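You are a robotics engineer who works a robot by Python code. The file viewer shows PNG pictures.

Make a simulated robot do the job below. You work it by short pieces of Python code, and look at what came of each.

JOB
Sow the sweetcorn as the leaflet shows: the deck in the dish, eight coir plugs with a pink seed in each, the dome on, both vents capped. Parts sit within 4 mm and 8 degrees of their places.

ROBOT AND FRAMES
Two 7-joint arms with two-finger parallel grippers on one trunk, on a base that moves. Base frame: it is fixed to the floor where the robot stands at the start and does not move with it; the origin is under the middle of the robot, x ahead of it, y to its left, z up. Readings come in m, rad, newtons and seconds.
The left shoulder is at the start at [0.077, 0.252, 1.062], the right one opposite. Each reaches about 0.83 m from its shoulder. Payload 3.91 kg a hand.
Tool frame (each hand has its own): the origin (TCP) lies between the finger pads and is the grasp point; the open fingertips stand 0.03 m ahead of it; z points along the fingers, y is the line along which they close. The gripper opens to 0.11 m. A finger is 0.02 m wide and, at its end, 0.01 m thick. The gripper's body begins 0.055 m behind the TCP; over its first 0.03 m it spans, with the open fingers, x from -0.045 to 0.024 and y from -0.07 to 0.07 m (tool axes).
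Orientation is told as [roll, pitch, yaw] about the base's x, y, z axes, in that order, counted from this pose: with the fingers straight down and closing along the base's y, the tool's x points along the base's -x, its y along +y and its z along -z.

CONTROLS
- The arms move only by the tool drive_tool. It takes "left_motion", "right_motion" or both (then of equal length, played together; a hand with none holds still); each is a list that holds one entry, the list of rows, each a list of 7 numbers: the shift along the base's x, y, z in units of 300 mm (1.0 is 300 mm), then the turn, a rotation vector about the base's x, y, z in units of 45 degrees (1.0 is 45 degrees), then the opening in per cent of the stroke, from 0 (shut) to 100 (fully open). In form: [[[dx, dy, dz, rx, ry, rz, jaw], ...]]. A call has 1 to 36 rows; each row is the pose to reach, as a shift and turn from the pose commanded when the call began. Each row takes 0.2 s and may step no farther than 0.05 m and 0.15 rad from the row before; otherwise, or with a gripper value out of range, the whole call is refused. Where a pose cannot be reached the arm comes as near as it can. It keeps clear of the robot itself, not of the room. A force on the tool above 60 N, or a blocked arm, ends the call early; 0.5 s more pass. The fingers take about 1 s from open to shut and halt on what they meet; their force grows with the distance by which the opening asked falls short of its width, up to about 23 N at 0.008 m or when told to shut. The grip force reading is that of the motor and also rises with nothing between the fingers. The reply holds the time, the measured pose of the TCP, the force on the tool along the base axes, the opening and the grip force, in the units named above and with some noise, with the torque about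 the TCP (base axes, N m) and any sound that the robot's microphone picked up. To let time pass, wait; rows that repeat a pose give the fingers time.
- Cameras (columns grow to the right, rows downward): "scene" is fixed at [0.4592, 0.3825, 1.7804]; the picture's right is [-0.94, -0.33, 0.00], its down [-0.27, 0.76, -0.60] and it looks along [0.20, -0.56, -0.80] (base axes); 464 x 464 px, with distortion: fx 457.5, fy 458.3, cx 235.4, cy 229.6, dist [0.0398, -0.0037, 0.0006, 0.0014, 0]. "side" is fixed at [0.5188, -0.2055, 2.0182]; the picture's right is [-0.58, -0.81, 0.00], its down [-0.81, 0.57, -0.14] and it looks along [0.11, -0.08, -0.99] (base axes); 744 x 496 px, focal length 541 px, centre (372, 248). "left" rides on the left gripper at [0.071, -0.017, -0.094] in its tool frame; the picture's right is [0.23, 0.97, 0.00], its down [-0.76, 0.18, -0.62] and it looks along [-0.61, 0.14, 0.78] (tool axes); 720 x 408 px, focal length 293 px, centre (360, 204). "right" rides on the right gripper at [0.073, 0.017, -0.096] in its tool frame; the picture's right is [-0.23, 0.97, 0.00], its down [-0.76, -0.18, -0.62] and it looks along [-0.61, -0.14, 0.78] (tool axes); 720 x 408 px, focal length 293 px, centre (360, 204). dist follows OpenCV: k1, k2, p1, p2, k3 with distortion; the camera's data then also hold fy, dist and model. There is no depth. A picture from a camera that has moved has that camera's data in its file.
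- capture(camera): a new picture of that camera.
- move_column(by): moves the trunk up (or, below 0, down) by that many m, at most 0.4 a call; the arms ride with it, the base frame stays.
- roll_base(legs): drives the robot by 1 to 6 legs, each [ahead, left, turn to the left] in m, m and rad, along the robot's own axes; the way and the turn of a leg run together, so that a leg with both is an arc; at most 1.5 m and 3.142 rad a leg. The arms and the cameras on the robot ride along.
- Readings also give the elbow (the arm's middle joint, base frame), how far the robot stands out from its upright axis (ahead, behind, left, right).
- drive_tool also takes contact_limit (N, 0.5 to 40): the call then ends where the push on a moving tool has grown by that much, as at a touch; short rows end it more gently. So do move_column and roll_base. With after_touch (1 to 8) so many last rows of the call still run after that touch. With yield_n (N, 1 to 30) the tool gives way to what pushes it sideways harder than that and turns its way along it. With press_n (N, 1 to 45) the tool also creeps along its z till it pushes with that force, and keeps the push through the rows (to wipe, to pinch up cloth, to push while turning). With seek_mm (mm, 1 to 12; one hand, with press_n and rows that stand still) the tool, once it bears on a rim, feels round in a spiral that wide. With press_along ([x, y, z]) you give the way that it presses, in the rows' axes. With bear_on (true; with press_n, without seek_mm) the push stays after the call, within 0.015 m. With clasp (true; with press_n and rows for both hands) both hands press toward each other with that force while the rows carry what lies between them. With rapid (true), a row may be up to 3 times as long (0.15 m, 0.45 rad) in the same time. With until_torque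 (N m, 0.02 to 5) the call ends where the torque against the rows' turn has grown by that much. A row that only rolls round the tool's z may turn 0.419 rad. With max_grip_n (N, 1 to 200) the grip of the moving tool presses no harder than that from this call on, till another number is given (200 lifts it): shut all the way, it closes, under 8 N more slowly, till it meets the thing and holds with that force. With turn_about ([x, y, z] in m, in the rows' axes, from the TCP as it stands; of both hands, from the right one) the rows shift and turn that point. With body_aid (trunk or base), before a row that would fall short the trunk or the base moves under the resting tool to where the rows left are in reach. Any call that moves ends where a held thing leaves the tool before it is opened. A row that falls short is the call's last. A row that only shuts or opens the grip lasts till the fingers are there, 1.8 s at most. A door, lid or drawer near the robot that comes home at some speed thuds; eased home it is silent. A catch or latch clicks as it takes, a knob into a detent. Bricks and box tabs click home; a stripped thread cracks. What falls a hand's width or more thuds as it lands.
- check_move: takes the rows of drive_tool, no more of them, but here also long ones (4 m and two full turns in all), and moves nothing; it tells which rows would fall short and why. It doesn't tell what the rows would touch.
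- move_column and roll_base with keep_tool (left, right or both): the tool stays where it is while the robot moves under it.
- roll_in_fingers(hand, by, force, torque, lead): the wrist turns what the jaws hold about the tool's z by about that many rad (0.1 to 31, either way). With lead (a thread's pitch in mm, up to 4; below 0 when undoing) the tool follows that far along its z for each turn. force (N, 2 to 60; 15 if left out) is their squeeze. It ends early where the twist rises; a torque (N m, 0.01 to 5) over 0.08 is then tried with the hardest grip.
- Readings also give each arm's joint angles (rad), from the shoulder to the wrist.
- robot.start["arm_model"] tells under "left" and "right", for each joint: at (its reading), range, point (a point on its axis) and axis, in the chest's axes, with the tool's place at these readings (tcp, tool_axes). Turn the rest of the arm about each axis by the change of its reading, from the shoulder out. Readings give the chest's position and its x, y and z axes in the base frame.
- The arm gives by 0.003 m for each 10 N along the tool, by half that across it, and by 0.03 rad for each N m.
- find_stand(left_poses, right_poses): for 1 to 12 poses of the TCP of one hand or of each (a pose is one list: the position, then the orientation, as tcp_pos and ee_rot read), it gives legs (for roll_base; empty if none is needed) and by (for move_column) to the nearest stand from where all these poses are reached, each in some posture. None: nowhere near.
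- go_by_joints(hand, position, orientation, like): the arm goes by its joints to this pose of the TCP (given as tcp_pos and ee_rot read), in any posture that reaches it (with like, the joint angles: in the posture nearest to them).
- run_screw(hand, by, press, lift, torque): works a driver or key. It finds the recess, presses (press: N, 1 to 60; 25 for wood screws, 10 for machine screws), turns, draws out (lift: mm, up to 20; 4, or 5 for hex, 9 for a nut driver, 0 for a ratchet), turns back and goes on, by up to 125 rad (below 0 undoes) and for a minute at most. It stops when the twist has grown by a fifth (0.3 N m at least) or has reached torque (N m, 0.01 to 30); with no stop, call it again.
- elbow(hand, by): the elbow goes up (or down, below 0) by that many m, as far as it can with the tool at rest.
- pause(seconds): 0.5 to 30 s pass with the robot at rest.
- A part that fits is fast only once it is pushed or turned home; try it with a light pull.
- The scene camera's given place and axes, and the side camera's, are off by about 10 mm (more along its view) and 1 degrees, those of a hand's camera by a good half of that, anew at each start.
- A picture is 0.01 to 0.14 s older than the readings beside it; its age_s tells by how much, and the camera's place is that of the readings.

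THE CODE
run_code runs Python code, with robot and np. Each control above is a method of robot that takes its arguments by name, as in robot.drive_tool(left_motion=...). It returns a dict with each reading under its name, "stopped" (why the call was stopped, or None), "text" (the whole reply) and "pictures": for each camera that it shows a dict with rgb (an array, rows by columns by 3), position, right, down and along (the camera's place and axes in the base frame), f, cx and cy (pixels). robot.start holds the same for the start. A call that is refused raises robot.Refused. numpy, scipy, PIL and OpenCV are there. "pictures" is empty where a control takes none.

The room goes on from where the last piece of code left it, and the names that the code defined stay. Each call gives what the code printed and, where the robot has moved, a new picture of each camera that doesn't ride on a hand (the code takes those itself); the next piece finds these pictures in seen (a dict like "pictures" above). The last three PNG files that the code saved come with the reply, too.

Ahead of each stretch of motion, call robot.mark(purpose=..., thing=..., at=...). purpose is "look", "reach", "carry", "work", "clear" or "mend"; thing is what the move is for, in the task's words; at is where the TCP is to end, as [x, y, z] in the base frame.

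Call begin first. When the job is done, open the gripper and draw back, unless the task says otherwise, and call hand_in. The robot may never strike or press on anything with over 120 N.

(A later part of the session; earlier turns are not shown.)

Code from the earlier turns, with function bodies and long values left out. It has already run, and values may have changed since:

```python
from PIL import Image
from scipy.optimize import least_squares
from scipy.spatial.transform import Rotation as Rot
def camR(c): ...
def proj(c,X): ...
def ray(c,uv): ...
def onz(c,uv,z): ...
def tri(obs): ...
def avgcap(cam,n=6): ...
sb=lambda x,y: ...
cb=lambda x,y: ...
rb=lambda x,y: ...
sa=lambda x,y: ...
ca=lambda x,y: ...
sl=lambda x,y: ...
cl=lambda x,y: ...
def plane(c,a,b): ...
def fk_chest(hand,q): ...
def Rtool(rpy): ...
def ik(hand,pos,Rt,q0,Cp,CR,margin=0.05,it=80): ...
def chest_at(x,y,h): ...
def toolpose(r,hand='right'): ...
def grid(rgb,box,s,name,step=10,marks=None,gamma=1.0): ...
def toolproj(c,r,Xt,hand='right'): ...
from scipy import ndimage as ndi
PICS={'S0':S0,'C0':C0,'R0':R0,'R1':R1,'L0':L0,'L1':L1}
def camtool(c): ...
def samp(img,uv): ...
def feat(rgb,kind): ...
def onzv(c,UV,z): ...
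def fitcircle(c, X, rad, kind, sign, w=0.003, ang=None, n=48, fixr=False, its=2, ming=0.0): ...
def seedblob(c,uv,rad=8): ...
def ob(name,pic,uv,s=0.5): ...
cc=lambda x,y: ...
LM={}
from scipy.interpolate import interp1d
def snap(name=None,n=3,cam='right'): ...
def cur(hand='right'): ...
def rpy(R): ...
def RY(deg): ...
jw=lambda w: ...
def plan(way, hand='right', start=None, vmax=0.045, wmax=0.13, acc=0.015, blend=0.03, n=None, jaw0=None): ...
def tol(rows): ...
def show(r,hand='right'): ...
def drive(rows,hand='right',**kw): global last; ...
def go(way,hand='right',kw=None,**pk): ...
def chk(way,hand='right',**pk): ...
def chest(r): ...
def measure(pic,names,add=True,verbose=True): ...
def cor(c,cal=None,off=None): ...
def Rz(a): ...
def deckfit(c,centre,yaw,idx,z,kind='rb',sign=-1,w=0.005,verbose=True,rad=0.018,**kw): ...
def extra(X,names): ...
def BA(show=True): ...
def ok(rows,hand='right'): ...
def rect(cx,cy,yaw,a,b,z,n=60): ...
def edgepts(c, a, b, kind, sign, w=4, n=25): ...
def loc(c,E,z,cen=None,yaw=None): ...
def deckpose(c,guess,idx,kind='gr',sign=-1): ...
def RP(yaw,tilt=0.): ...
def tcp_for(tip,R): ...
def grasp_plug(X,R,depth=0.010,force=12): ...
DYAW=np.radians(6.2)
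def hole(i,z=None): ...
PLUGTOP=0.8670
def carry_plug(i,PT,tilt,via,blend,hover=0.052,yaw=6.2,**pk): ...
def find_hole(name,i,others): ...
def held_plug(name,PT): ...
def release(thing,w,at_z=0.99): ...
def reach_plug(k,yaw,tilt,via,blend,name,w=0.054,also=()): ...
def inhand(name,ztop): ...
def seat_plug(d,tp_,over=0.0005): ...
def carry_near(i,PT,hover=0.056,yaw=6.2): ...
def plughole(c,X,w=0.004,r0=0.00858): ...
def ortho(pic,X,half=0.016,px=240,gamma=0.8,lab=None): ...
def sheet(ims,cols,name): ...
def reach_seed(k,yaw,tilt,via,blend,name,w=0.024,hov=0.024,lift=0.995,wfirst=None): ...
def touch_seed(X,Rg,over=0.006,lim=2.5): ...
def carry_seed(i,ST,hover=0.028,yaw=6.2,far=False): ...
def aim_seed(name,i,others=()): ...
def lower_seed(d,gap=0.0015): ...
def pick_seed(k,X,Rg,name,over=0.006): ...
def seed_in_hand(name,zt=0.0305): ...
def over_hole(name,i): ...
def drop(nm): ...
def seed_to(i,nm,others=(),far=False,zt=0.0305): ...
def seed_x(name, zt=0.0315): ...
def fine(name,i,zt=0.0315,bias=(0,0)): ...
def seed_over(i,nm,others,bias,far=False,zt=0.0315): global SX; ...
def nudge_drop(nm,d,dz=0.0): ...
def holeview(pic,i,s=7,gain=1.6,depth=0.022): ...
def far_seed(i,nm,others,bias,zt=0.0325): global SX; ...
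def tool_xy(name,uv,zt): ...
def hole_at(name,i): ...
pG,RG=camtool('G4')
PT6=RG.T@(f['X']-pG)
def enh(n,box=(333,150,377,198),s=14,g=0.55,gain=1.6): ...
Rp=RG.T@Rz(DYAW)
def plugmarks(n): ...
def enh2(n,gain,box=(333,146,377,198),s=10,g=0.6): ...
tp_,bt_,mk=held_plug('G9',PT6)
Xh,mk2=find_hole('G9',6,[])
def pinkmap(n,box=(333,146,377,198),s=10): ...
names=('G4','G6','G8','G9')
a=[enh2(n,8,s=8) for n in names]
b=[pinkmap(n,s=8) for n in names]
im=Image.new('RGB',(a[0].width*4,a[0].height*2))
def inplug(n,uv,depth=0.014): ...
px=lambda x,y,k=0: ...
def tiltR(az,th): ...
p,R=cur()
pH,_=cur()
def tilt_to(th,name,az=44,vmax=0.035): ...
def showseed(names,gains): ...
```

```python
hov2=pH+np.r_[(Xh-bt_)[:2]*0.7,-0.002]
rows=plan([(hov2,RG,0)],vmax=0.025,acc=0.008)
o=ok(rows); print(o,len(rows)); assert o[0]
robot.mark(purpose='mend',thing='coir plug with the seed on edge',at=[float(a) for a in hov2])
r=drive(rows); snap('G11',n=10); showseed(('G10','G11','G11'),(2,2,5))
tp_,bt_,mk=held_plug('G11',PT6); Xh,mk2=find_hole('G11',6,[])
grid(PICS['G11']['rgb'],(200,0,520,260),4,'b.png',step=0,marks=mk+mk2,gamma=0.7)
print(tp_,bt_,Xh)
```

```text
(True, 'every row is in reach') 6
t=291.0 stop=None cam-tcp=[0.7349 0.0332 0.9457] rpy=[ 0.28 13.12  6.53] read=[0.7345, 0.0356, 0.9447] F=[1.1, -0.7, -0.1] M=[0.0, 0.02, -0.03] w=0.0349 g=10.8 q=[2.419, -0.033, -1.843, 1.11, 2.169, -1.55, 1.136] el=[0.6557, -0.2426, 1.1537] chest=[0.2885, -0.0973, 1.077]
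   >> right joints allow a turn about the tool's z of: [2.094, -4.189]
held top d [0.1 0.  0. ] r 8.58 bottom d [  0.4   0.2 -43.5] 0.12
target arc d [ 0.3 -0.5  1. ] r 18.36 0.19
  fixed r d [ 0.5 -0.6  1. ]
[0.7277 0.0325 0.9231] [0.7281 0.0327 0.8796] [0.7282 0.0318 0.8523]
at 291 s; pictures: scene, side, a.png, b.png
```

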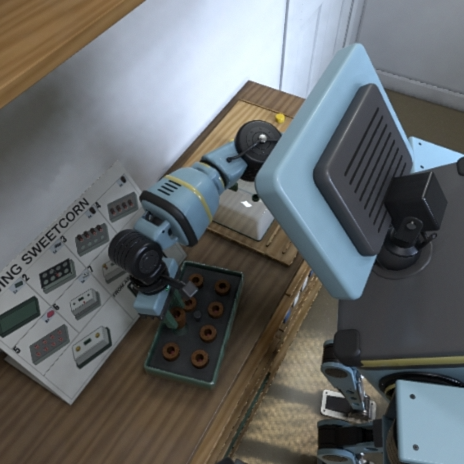

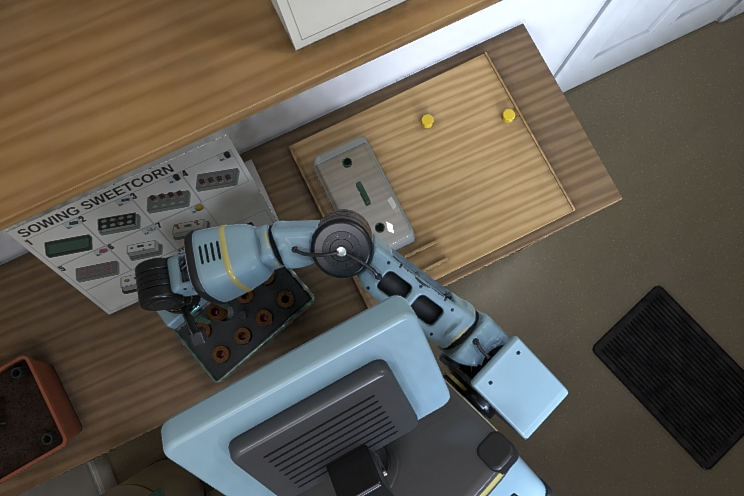

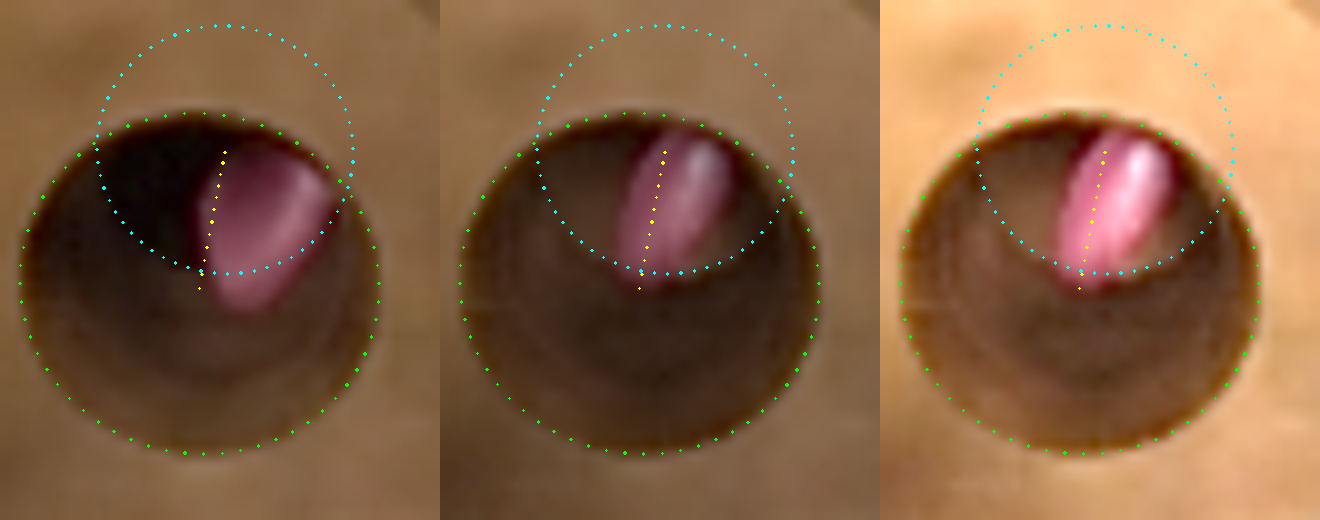

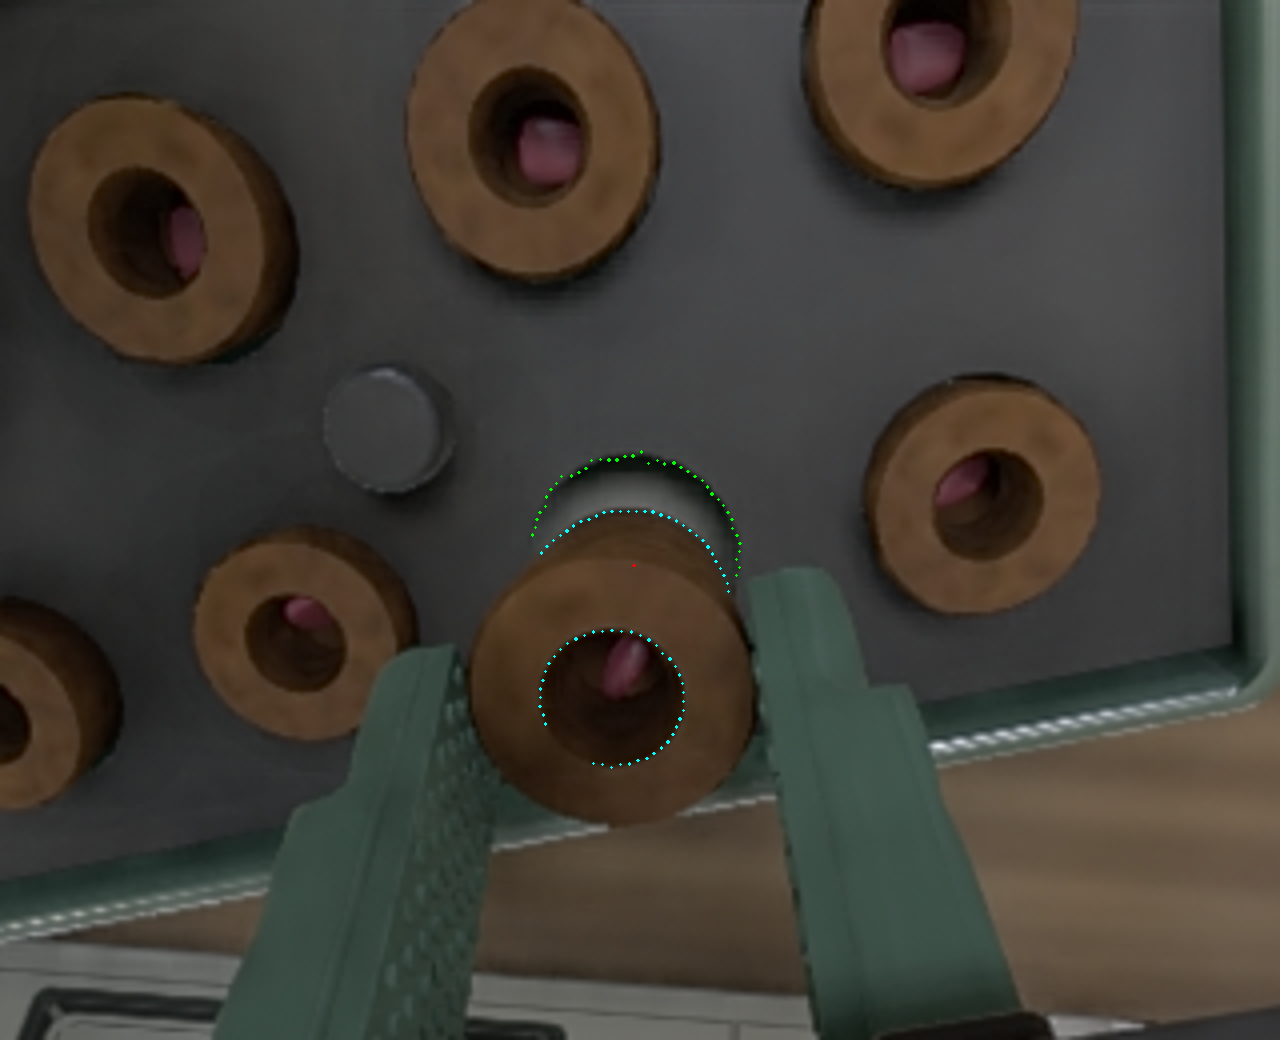

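```python
d=(Xh-bt_)[:2]; p,R=cur(); dz=tp_[2]-PLUGTOP
robot.mark(purpose='mend',thing='coir plug',at=[float(a) for a in p+[d[0],d[1],-dz]])
r=go([(p+[d[0],d[1],-0.012],None,0),(p+[d[0],d[1],-dz-0.0005],None,0)],vmax=0.005,acc=0.004,blend=0.004,kw=dict(contact_limit=3))
q,_=cur(); print('went down',round((p[2]-q[2])*1000,1),'of',round(dz*1000,1))
snap('G12',n=10); showseed(('G4','G11','G12'),(2,2,2))
Image.fromarray(np.asarray(PICS['G12']['rgb']).astype(np.uint8)).resize((1440,816),Image.BICUBIC).save('b.png')
```

```text
t=294.4 stop=stopped in row 13 (right hand): the force on the tool changed by as much as was asked; the commanded pose now lies on the row's line, as far along as the tool got cam-tcp=[0.7355 0.0319 0.8907] rpy=[ 0.32 13.35  6.56] read=[0.7342, 0.0339, 0.891] F=[0.7, 1.1, 0.8] M=[0.03, -0.01, -0.02] w=0.0349 g=10.3 q=[2.335, -0.033, -1.897, 1.134, 2.122, -1.457, 1.134] el=[0.6665, -0.2434, 1.1278] chest=[0.2881, -0.0979, 1.0795]
   >> right joints allow a turn about the tool's z of: [1.92, -4.189]
   >> stopped in row 13 (right hand): the force on the tool changed by as much as was asked; the commanded pose now lies on the row's line, as far along as the tool got
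went down 55.0 of 56.1
at 294 s; pictures: scene, side, a.png, b.png
```

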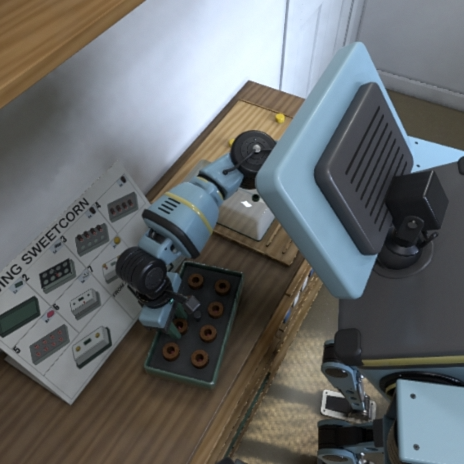

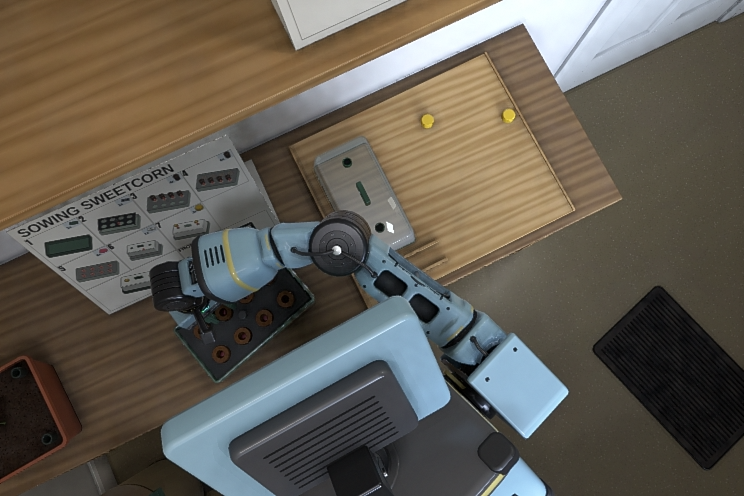

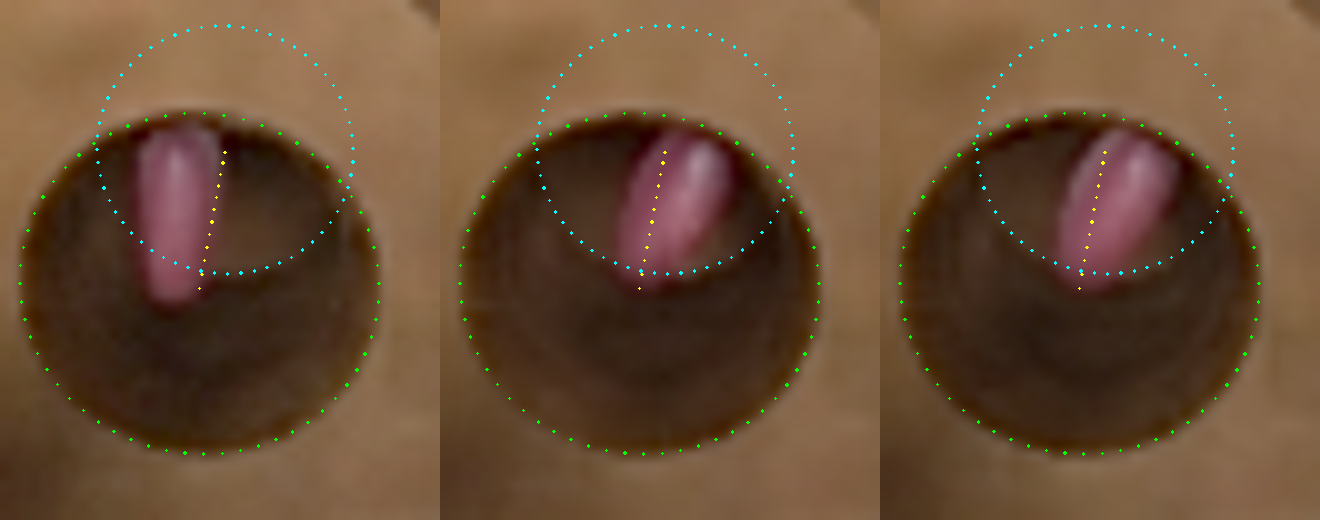

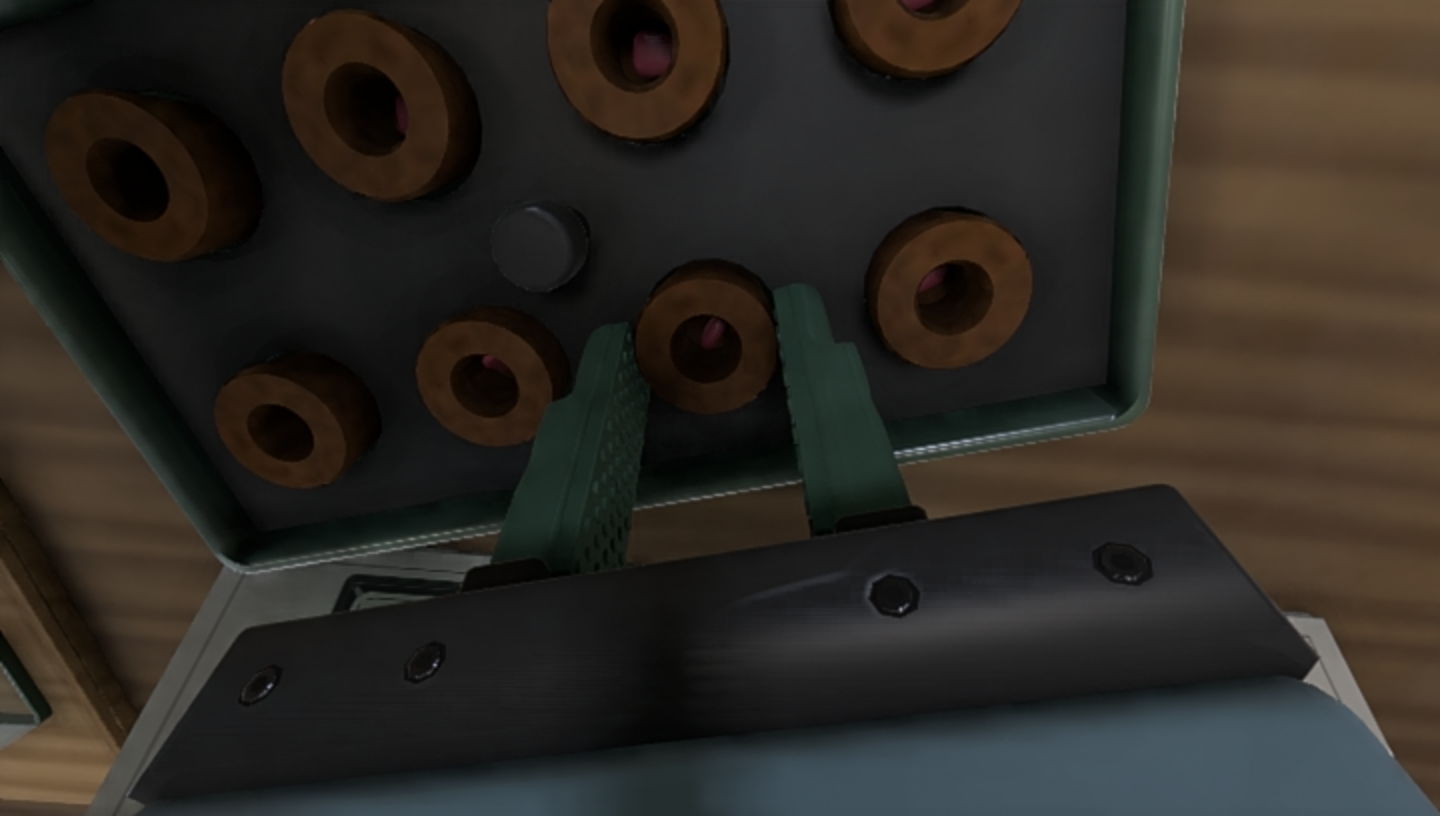

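```python
print(list(PICS.keys()))
print({k:np.round(v,4).tolist() for k,v in LM.items() if k[0] in 'cv'})
def overview(names,fn,cols=2,s=1.0):
    from PIL import ImageDraw
    W,H=int(720*s),int(408*s); im=Image.new('RGB',(W*cols,H*((len(names)+cols-1)//cols)))
    for i,n in enumerate(names):
        a=np.clip(np.asarray(PICS[n]['rgb'],float),0,255); a=Image.fromarray((255*(a/255)**0.8).astype(np.uint8)).resize((W,H),Image.BICUBIC); ImageDraw.Draw(a).text((4,4),n,fill='yellow'); im.paste(a,(W*(i%cols),H*(i//cols)))
    im.save(fn)
overview(['R1','R2','A1','A9','B1','B9'],'a.png'); overview(['B13','D15','F1','F2'],'b.png')
```

```text
['S0', 'C0', 'R0', 'R1', 'L0', 'L1', 'R2', 'R3', 'R4', 'S1', 'C1', 'R5', 'R6', 'R7', 'S2', 'C2', 'R8', 'S3', 'C3', 'R9', 'A1', 'A2', 'A3', 'A4', 'A5', 'A6', 'A7', 'A8', 'A9', 'A10', 'A11', 'A12', 'B1', 'B2', 'B3', 'B4', 'B5', 'B6', 'B7', 'B8', 'B9', 'B10', 'B11', 'B12', 'B13', 'B14', 'B15', 'B16', 'B17', 'B18', 'B19', 'B20', 'D1', 'D2', 'D3', 'D4', 'D5', 'D6', 'D7', 'D8', 'E6g', 'E6h', 'E6o', 'E6d', 'D9', 'D10', 'E5g', 'E5h', 'E5o', 'E5d', 'D11', 'D12', 'E4g', 'E4h', 'E4o', 'E4d', 'D13', 'D14', 'E3g', 'E3h', 'E3o', 'E3d', 'D15', 'D16', 'E2g', 'E2h', 'E2o', 'E2d', 'S4', 'C4', 'F1', 'F2', 'F3', 'E1h', 'E1o', 'E1d', 'F4', 'F5', 'E0g', 'E0h', 'E0o', 'E0d', 'G1', 'G2', 'G3', 'G4', 'G5', 'G6', 'G7', 'G8', 'G9', 'G10', 'G11', 'G12']
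{'c1': [0.8313, -0.5763, 0.8384], 'c2': [0.7341, -0.7339, 0.8385], 'v1': [0.8364, -0.3609, 0.9072], 'v2': [0.6817, -0.3364, 0.9072]}
at 294 s; pictures: a.png, b.png
```

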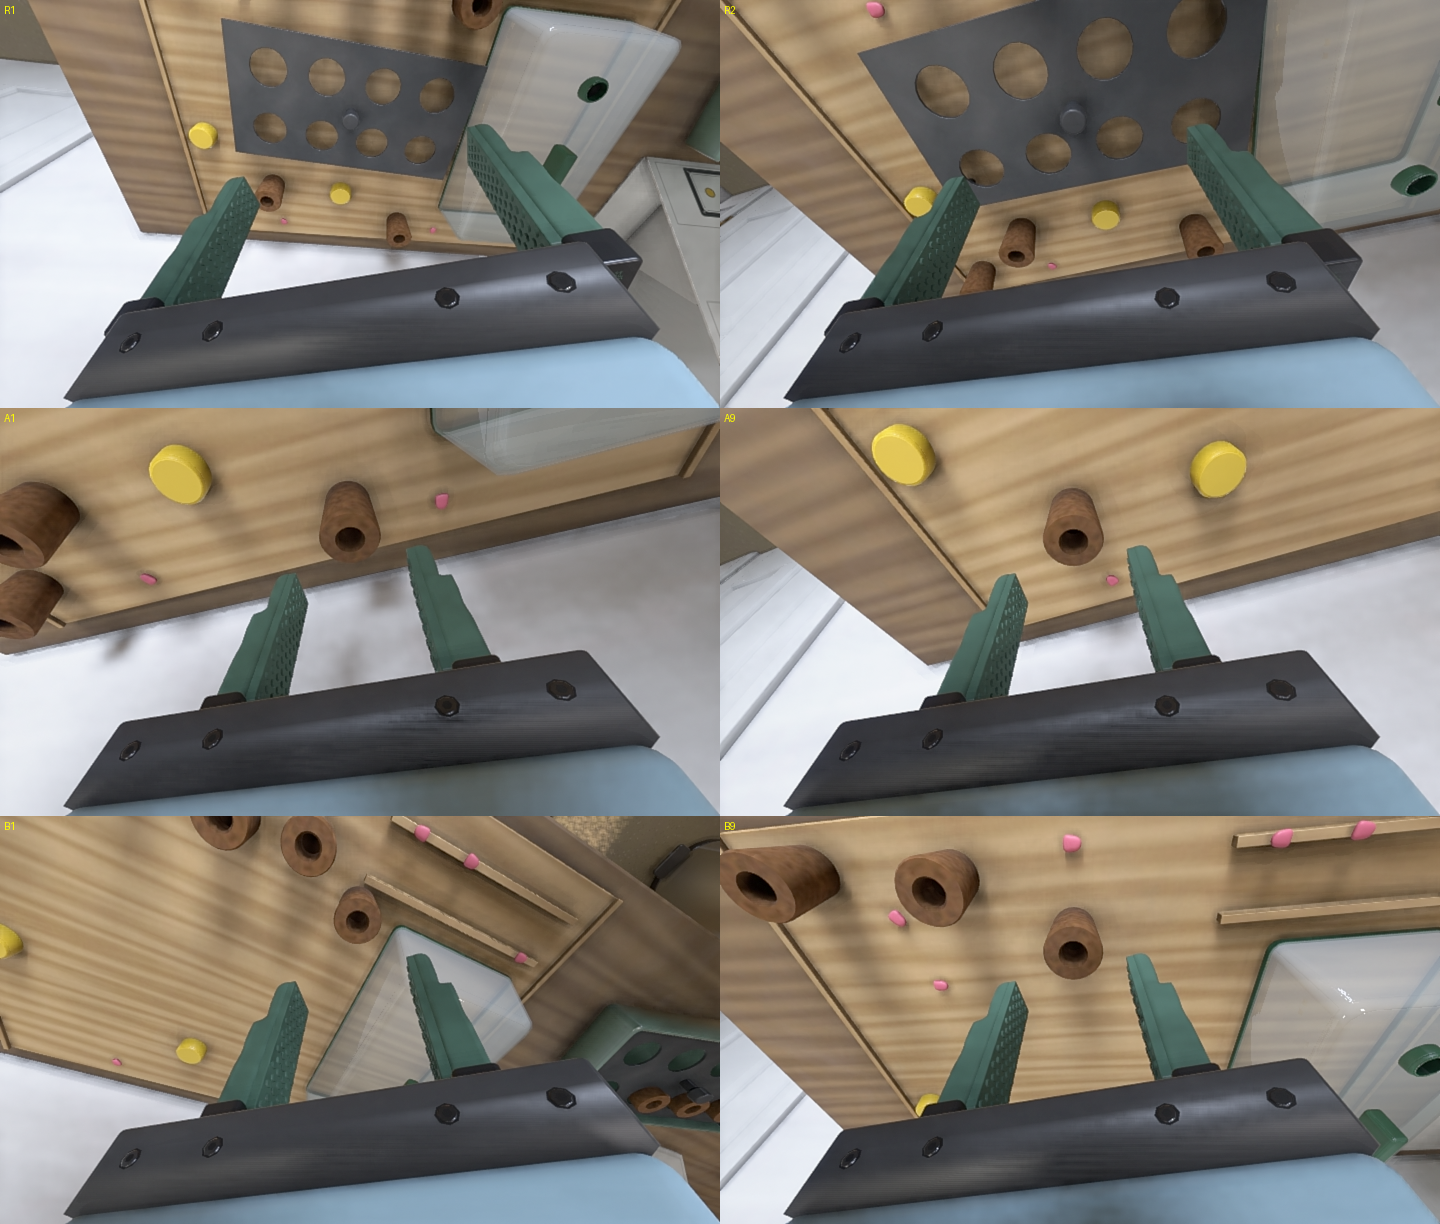

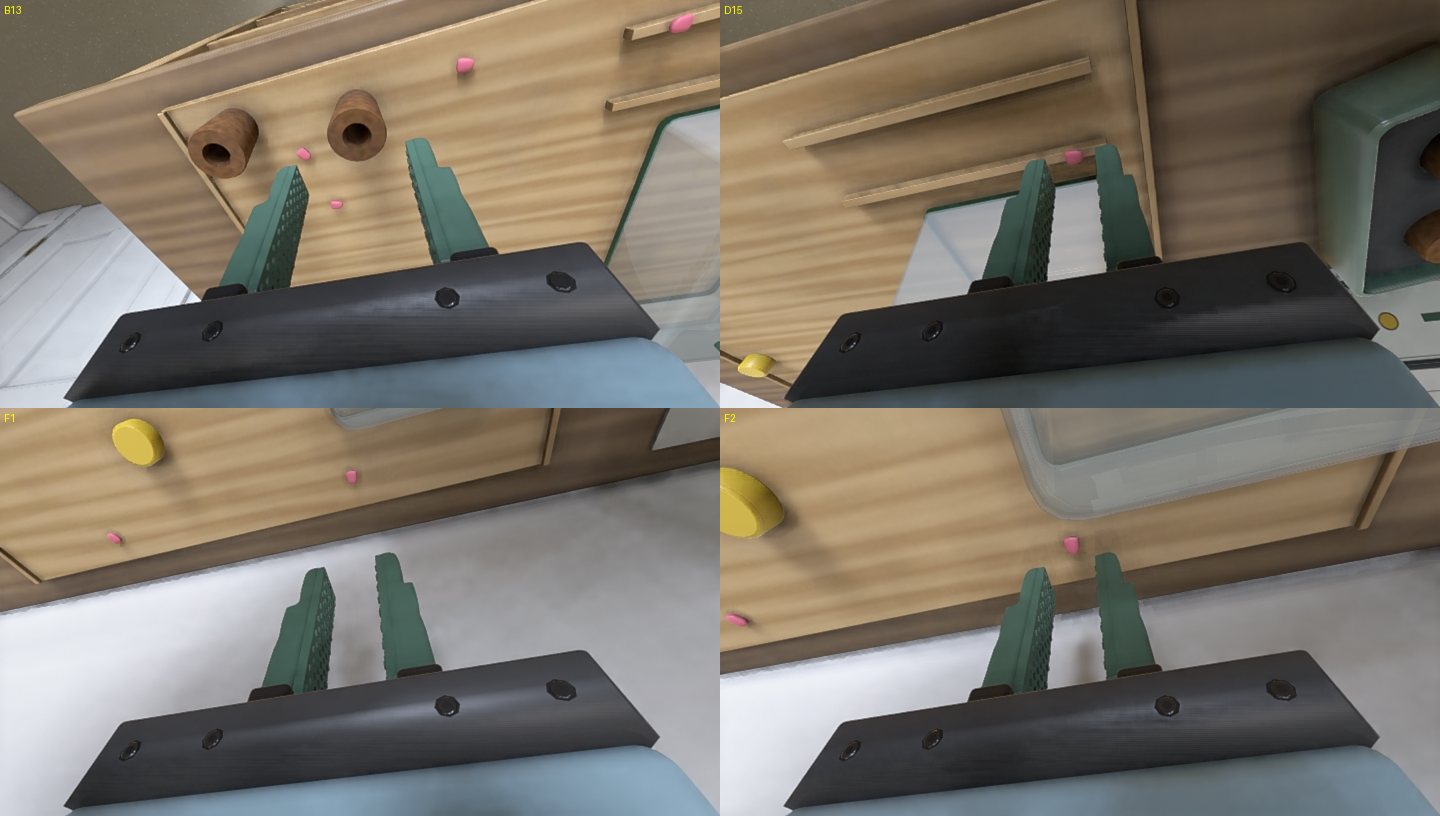

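```python
r=release('coir plug',0.046)
p,R=cur()
HD=np.array([0.759,-0.3487,0.93]); Rd=RP(-9,0)
hovd=np.array([HD[0],HD[1],1.005])
rows=plan([(p+[0.002,0,0.04],R,jw(0.046)),(p+[0.005,-0.03,0.105],R,jw(0.046)),(hovd+[0,0.06,0.012],Rd,jw(0.042)),(hovd,Rd,jw(0.042))],vmax=0.045,acc=0.012,blend=0.04)
o=ok(rows); print(o,len(rows)); assert o[0]
robot.mark(purpose='reach',thing='dome',at=[float(a) for a in hovd])
r=drive(rows)
snap('H1',n=6)
Image.fromarray(np.asarray(PICS['H1']['rgb']).astype(np.uint8)).resize((1440,816),Image.BICUBIC).save('a.png')
```

```text
t=295.1 stop=None cam-tcp=[0.7356 0.0318 0.8906] rpy=[ 0.32 13.35  6.56] read=[0.7342, 0.0339, 0.891] F=[-0.2, -0.4, 1.0] M=[0.0, -0.01, -0.02] w=0.0459 g=0.2 q=[2.335, -0.033, -1.897, 1.136, 2.122, -1.457, 1.134] el=[0.6665, -0.2434, 1.1278] chest=[0.2881, -0.0979, 1.0795]
   >> right joints allow a turn about the tool's z of: [1.92, -4.189]
(True, 'every row is in reach') 14
t=298.2 stop=None cam-tcp=[ 0.7585 -0.3474  1.0036] rpy=[-0.02 -0.16 -9.51] read=[0.7589, -0.3476, 1.0049] F=[0.5, -0.2, 0.6] M=[0.0, 0.03, 0.0] w=0.0429 g=0.0 q=[2.646, 1.059, -1.841, 1.88, 1.859, -1.674, 1.148] el=[0.5651, -0.5844, 1.1536] chest=[0.2882, -0.098, 1.0793]
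   >> right joints allow a turn about the tool's z of: [1.92, -4.189]
at 298 s; pictures: scene, side, a.png
```

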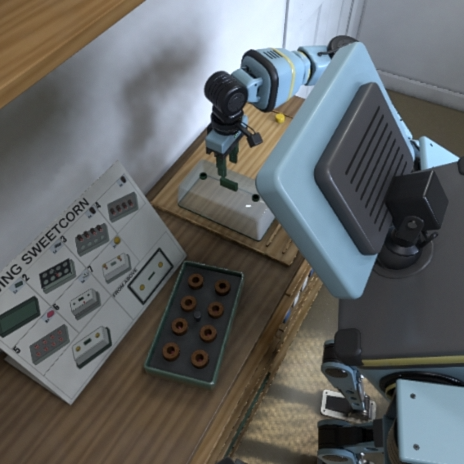

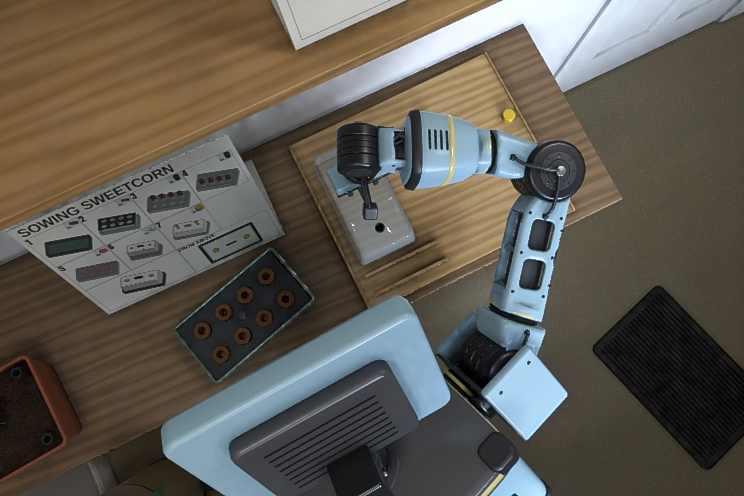

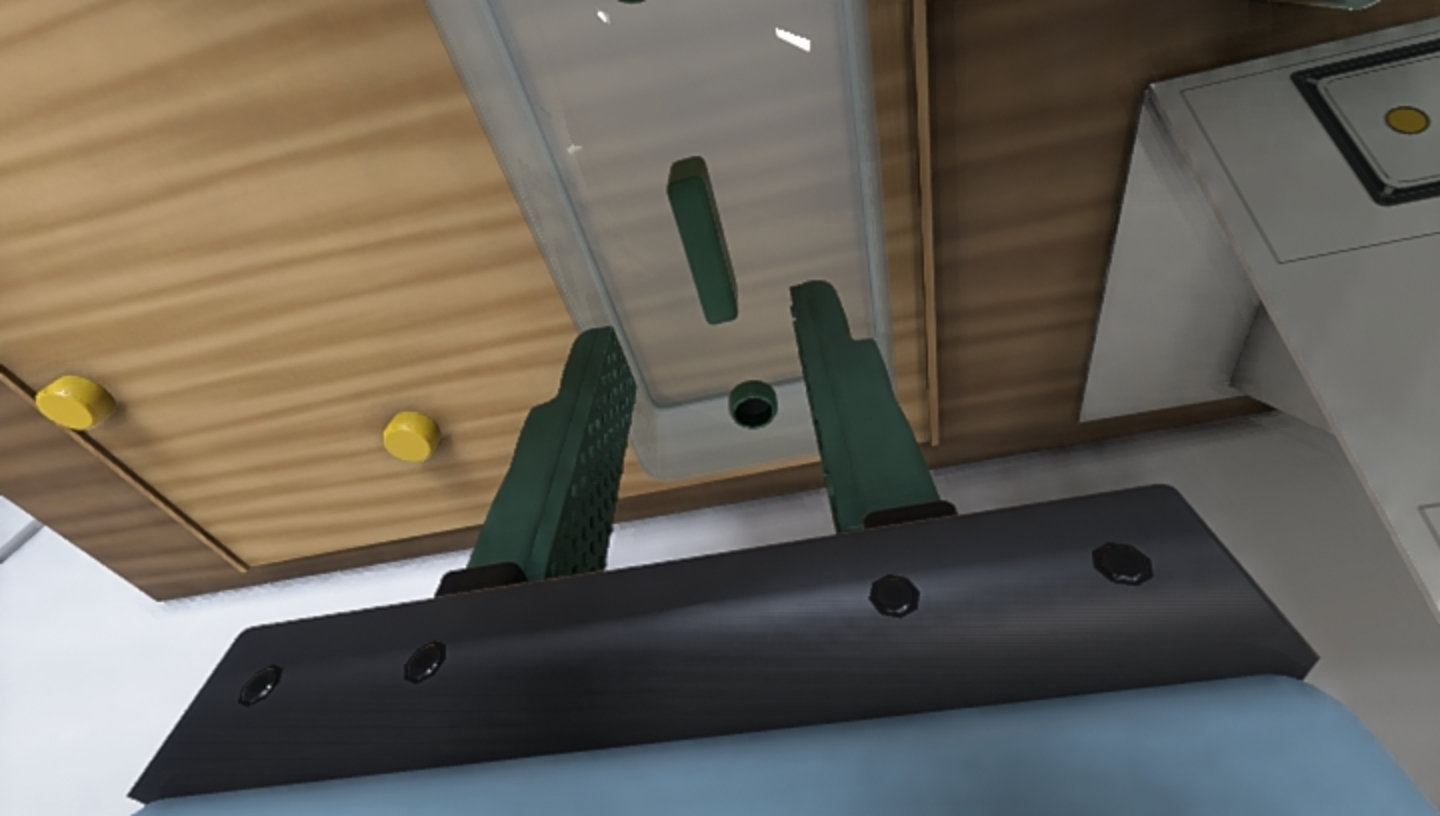

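```python
snap('S5',n=6,cam='side'); snap('C5',n=6,cam='scene')
grid(PICS['H1']['rgb'],(310,65,410,225),6,'a.png',step=10,gamma=0.7)
a=grid(PICS['R1']['rgb'],(430,0,700,250),4,'b.png',step=20,gamma=0.8)
a=grid(PICS['B9']['rgb'],(490,100,720,360),4,'c.png',step=20,gamma=0.8)
```

```text
at 298 s; pictures: a.png, b.png, c.png
```

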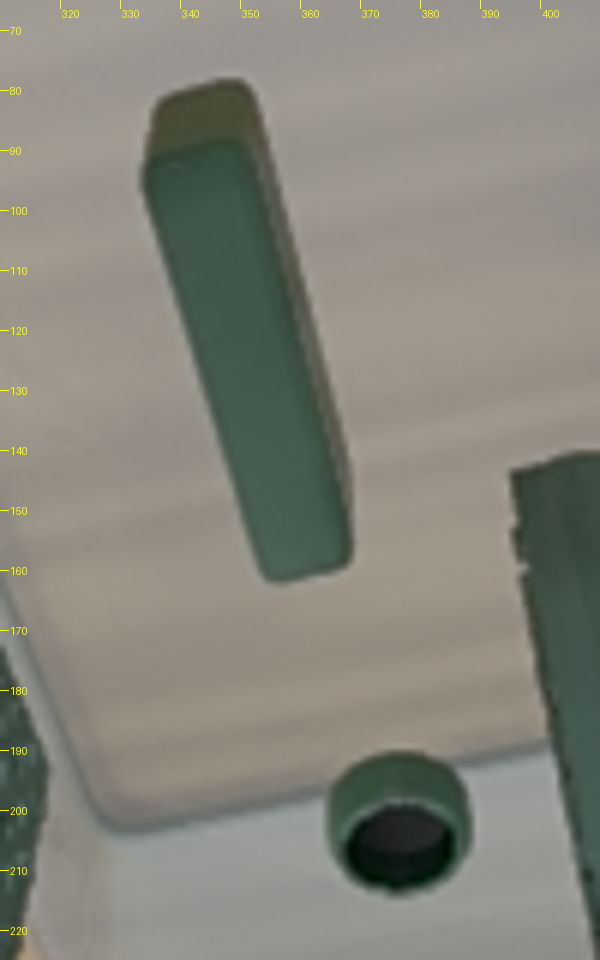

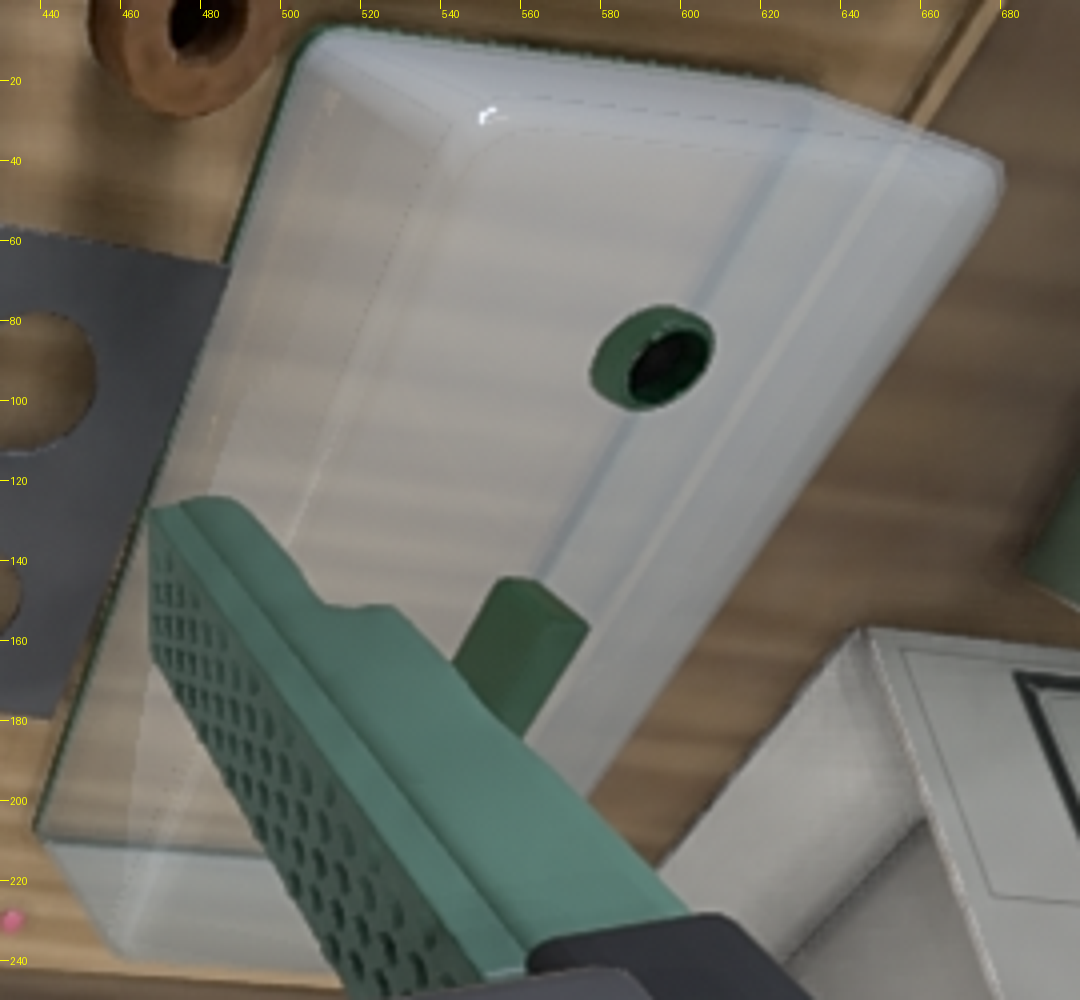

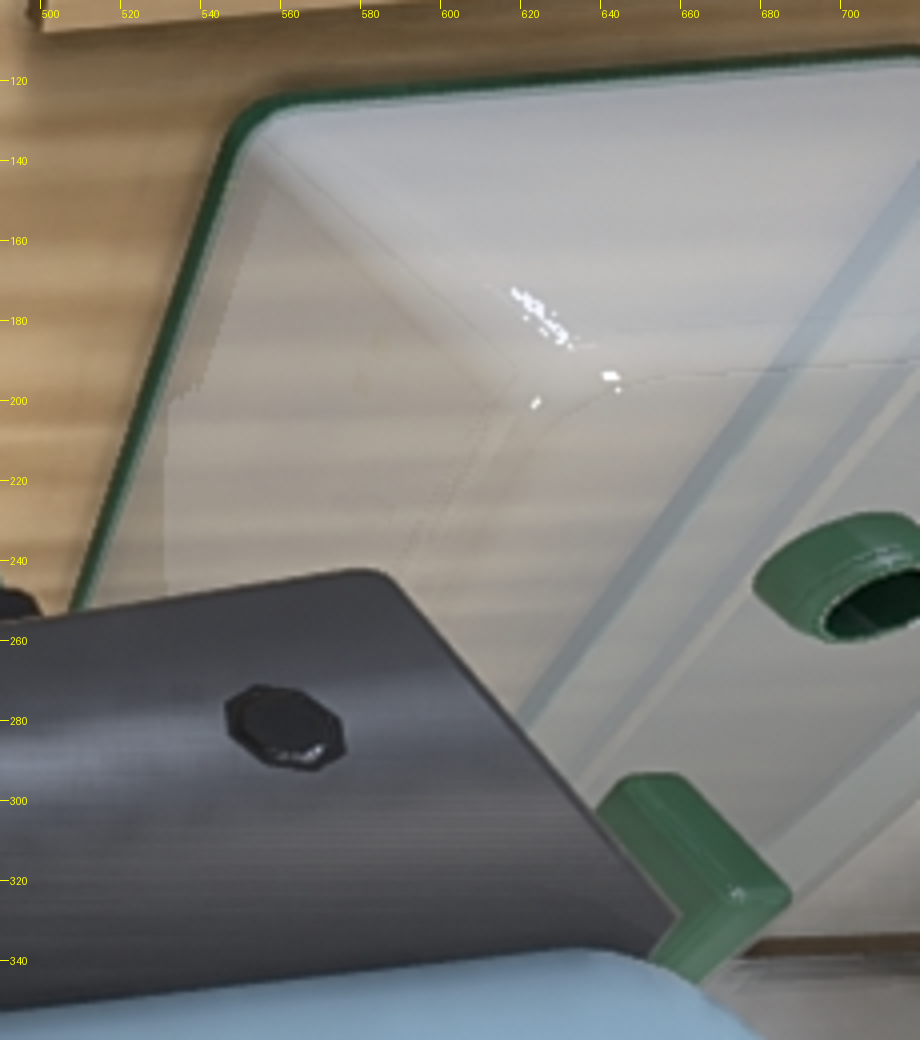

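```python
from scipy.spatial import ConvexHull
def hull2(c,P):
    uv=proj(c,P); h=ConvexHull(uv); return uv[h.vertices],h.equations
def sdist(c,P,E):
    _,eq=hull2(c,P); return (E@eq[:,:2].T+eq[:,2]).max(1)
def sil_edges(c,P,F,w=3.0,step=1.5,sign=1,ming=0.35,keep=None):
    # edge points near the model's outline; sign=+1: F rises outward
    V,_=hull2(c,P); V=np.vstack([V,V[:1]]); s=np.r_[0,np.cumsum(np.linalg.norm(np.diff(V,axis=0),axis=1))]
    ss=np.arange(0,s[-1],step); Q=interp1d(s,V,axis=0)(ss); T=np.roll(Q,-1,0)-np.roll(Q,1,0); T/=np.linalg.norm(T,axis=1)[:,None]
    N=np.c_[T[:,1],-T[:,0]]; N*=np.sign(((Q-Q.mean(0))*N).sum(1))[:,None]
    t=np.linspace(-w,w,41); E=[];G=[]; H,W=F.shape
    for q,n in zip(Q,N):
        if not(3<q[0]<W-3 and 3<q[1]<H-3) or (keep and not keep(q)): continue
        g=sign*ndi.gaussian_filter1d(samp(F,q+t[:,None]*n),2.0,order=1); j=np.argmax(g)
        if 0<j<40: E.append(q+n*(t[j]+(t[1]-t[0])*0.5*(g[j-1]-g[j+1])/(g[j-1]-2*g[j]+g[j+1]-1e-9))); G.append(g[j])
    if not E: return np.zeros((0,2))
    E=np.array(E); G=np.array(G); return E[G>ming*np.percentile(G,75)]
def cylpts(X,r,z0,z1,rt=0.0,n=48):
    A=np.linspace(0,2*np.pi,n,endpoint=False); out=[np.c_[X[0]+r*np.cos(A),X[1]+r*np.sin(A),np.full(n,z0)]]
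    for a in np.radians([0,30,60,90]):
        rr=r-rt+rt*np.cos(a); out.append(np.c_[X[0]+rr*np.cos(A),X[1]+rr*np.sin(A),np.full(n,z1-rt+rt*np.sin(a))])
    return np.vstack(out)
def rrect(a,b,rc,z,n=7):
    out=[]
    for k,(sx,sy) in enumerate(((1,1),(-1,1),(-1,-1),(1,-1))):
        A=np.linspace(0,np.pi/2,n)+k*np.pi/2; out.append(np.c_[sx*(a-rc)+rc*np.cos(A),sy*(b-rc)+rc*np.sin(A),np.full(n,z)])
    return np.vstack(out)
def handlepts(a,b,z0,z1,rc=0.002):
    out=[rrect(a,b,rc,z0)]
    for t in np.radians([0,30,60,90]):
        d=rc*(1-np.cos(t))*0.99; out.append(rrect(a-d,b-d,rc-d,z1-rc+rc*np.sin(t)))
    return np.vstack(out)
def lumF(c): return ndi.gaussian_filter(feat(c['rgb'],'lum'),0.5)
# x: cx,cy,yaw,ztop(dome),handle a,b,z1, vent dist, r, z1
x0=np.array([0.759,-0.3487,np.radians(-9),0.899,0.025,0.005,0.921,0.078,0.011,0.909])
def domeparts(x):
    T=lambda P: P@Rz(x[2]).T+[x[0],x[1],0]
    return dict(h=T(handlepts(x[4],x[5],x[3],x[6])),v1=T(cylpts((x[7],0),x[8],x[3],x[9],0.001)),v2=T(cylpts((-x[7],0),x[8],x[3],x[9],0.001)))
views=[('H1','h',None),('H1','v1',None),('R1','v2',None),('R1','h',lambda q:q[1]<163 or (q[0]>561 and q[1]<180)),('R2','v1',None),('B9','v2',None),('B9','h',lambda q:q[1]<299 or (q[0]>662 and q[1]<342))]
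x=x0.copy()
for it,w in enumerate((7,5,3,2)):
    P=domeparts(x); obs=[(cor(n),k,sil_edges(cor(n),P[k],lumF(cor(n)),w=w,keep=kp)) for n,k,kp in views]
    def res(x):
        P=domeparts(x); return np.concatenate([sdist(c,P[k],E) for c,k,E in obs])
    s=least_squares(res,x,loss='soft_l1',f_scale=0.7,x_scale=0.001,diff_step=None); x=s.x; print(it,x.round(4),np.degrees(x[2]).round(2),np.median(np.abs(s.fun)).round(2))
P=domeparts(x); ims=[]
for (n,k,kp),(c,_,E) in zip(views,obs):
    V,_=hull2(c,P[k]); m=V.mean(0); h=48 if k=='h' else 24
    ims.append(grid(c['rgb'],(int(m[0]-h),int(m[1]-h),int(m[0]+h),int(m[1]+h)),168/h,None,step=0,marks=[(E,'red'),(V,'cyan')],gamma=0.7))
im=Image.new('RGB',(336*4,336*2))
for i,a in enumerate(ims): im.paste(a,(336*(i%4),336*(i//4)))
im.save('a.png'); XD=x.copy()
```

```text
0 [ 0.759  -0.3489 -0.1513  0.8992  0.024   0.0057  0.924   0.0781  0.0103  0.907 ] -8.67 0.29
1 [ 0.759  -0.3489 -0.1513  0.8992  0.024   0.0057  0.9242  0.0781  0.0103  0.9071] -8.67 0.29
2 [ 0.759  -0.3489 -0.1515  0.8992  0.024   0.0057  0.9242  0.0781  0.0103  0.9071] -8.68 0.3
3 [ 0.759  -0.3489 -0.1517  0.8992  0.024   0.0057  0.9242  0.0781  0.0104  0.9071] -8.69 0.31
at 298 s; pictures: a.png
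```

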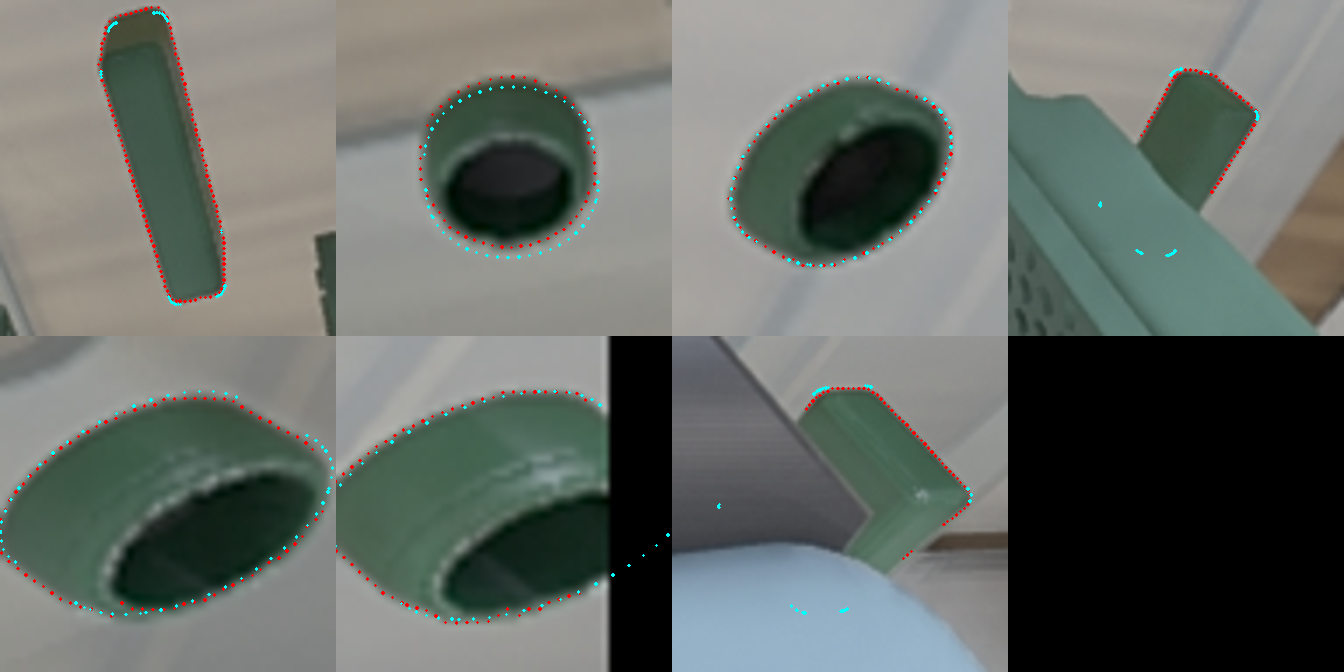

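```python
ZT=0.8235
def basepts(y): return np.vstack([rrect(y[3],y[4],0.008,ZT),rrect(y[3],y[4],0.008,ZT+0.003)])@Rz(y[2]).T+[y[0],y[1],0]
y=np.array([XD[0],XD[1],XD[2],0.126,0.066])
names=['R1','R2','B9','B13','B1','D15','A1','G2']
def grn(c):
    a=np.asarray(c['rgb'],float); return ndi.gaussian_filter(a[...,0],0.5)
for it,w in enumerate((6,4,2.5)):
    obs=[]
    for n in names:
        c=cor(n); P=basepts(y); cl=(c['position']-[y[0],y[1],0])@Rz(y[2])
        def kp(q,c=c,cl=cl):
            X=(onz(c,q,ZT)-[y[0],y[1],0])@Rz(y[2])
            vis=(abs(X[0])>y[3]-0.004 and np.sign(X[0])*cl[0]>y[3]+0.005) or (abs(X[1])>y[4]-0.004 and np.sign(X[1])*cl[1]>y[4]+0.005)
            return vis
        if ((P-c['position'])@c['along']).min()<0.01: continue
        E=sil_edges(c,P,grn(c),w=w,step=3,keep=kp,ming=0.5)
        # keep only edges with wood outside
        if len(E): obs.append((n,c,E))
    res=lambda y: np.concatenate([sdist(c,basepts(y),E) for n,c,E in obs])
    s=least_squares(res,y,loss='cauchy',f_scale=0.7,x_scale=0.001); y=s.x; print(it,y.round(4),np.degrees(y[2]).round(2),np.median(np.abs(s.fun)).round(2))
ims=[]
for n,c,E in obs:
    L=loc(c,E,ZT,np.r_[y[:2],0],y[2]); out=[]
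    for nm,m,k in (('front',(L[:,0]<-y[3]*1000+5)&(abs(L[:,1])<50),0),('back',(L[:,0]>y[3]*1000-5)&(abs(L[:,1])<50),0),('right',(L[:,1]<-y[4]*1000+5)&(abs(L[:,0])<110),1),('left',(L[:,1]>y[4]*1000-5)&(abs(L[:,0])<110),1)):
        if m.sum()>4: out.append(f'{nm} {np.median(L[m,k]):.1f} n{m.sum()}')
    print(n,out)
    ims.append(grid(c['rgb'],(0,0,720,408),1,None,step=0,marks=[(E,'red')],gamma=0.8))
im=Image.new('RGB',(1440,408*((len(ims)+1)//2)))
for i,a in enumerate(ims): im.paste(a,(720*(i%2),408*(i//2)))
im.save('a.png')
```

```text
0 [ 0.7577 -0.3486 -0.151   0.1274  0.0676] -8.65 0.43
1 [ 0.7575 -0.3486 -0.1511  0.1272  0.0675] -8.66 0.44
2 [ 0.7577 -0.3487 -0.1514  0.1274  0.0675] -8.67 0.47
R1 ['front -128.8 n17', 'right -67.7 n31']
R2 ['right -67.2 n32']
B9 ['front -126.1 n30', 'right -67.7 n39']
B13 ['front -127.3 n9', 'right -68.1 n44']
B1 ['front -126.7 n13', 'right -66.5 n54']
D15 ['front -127.7 n36']
G2 ['left 67.6 n61']
at 298 s; pictures: a.png
```

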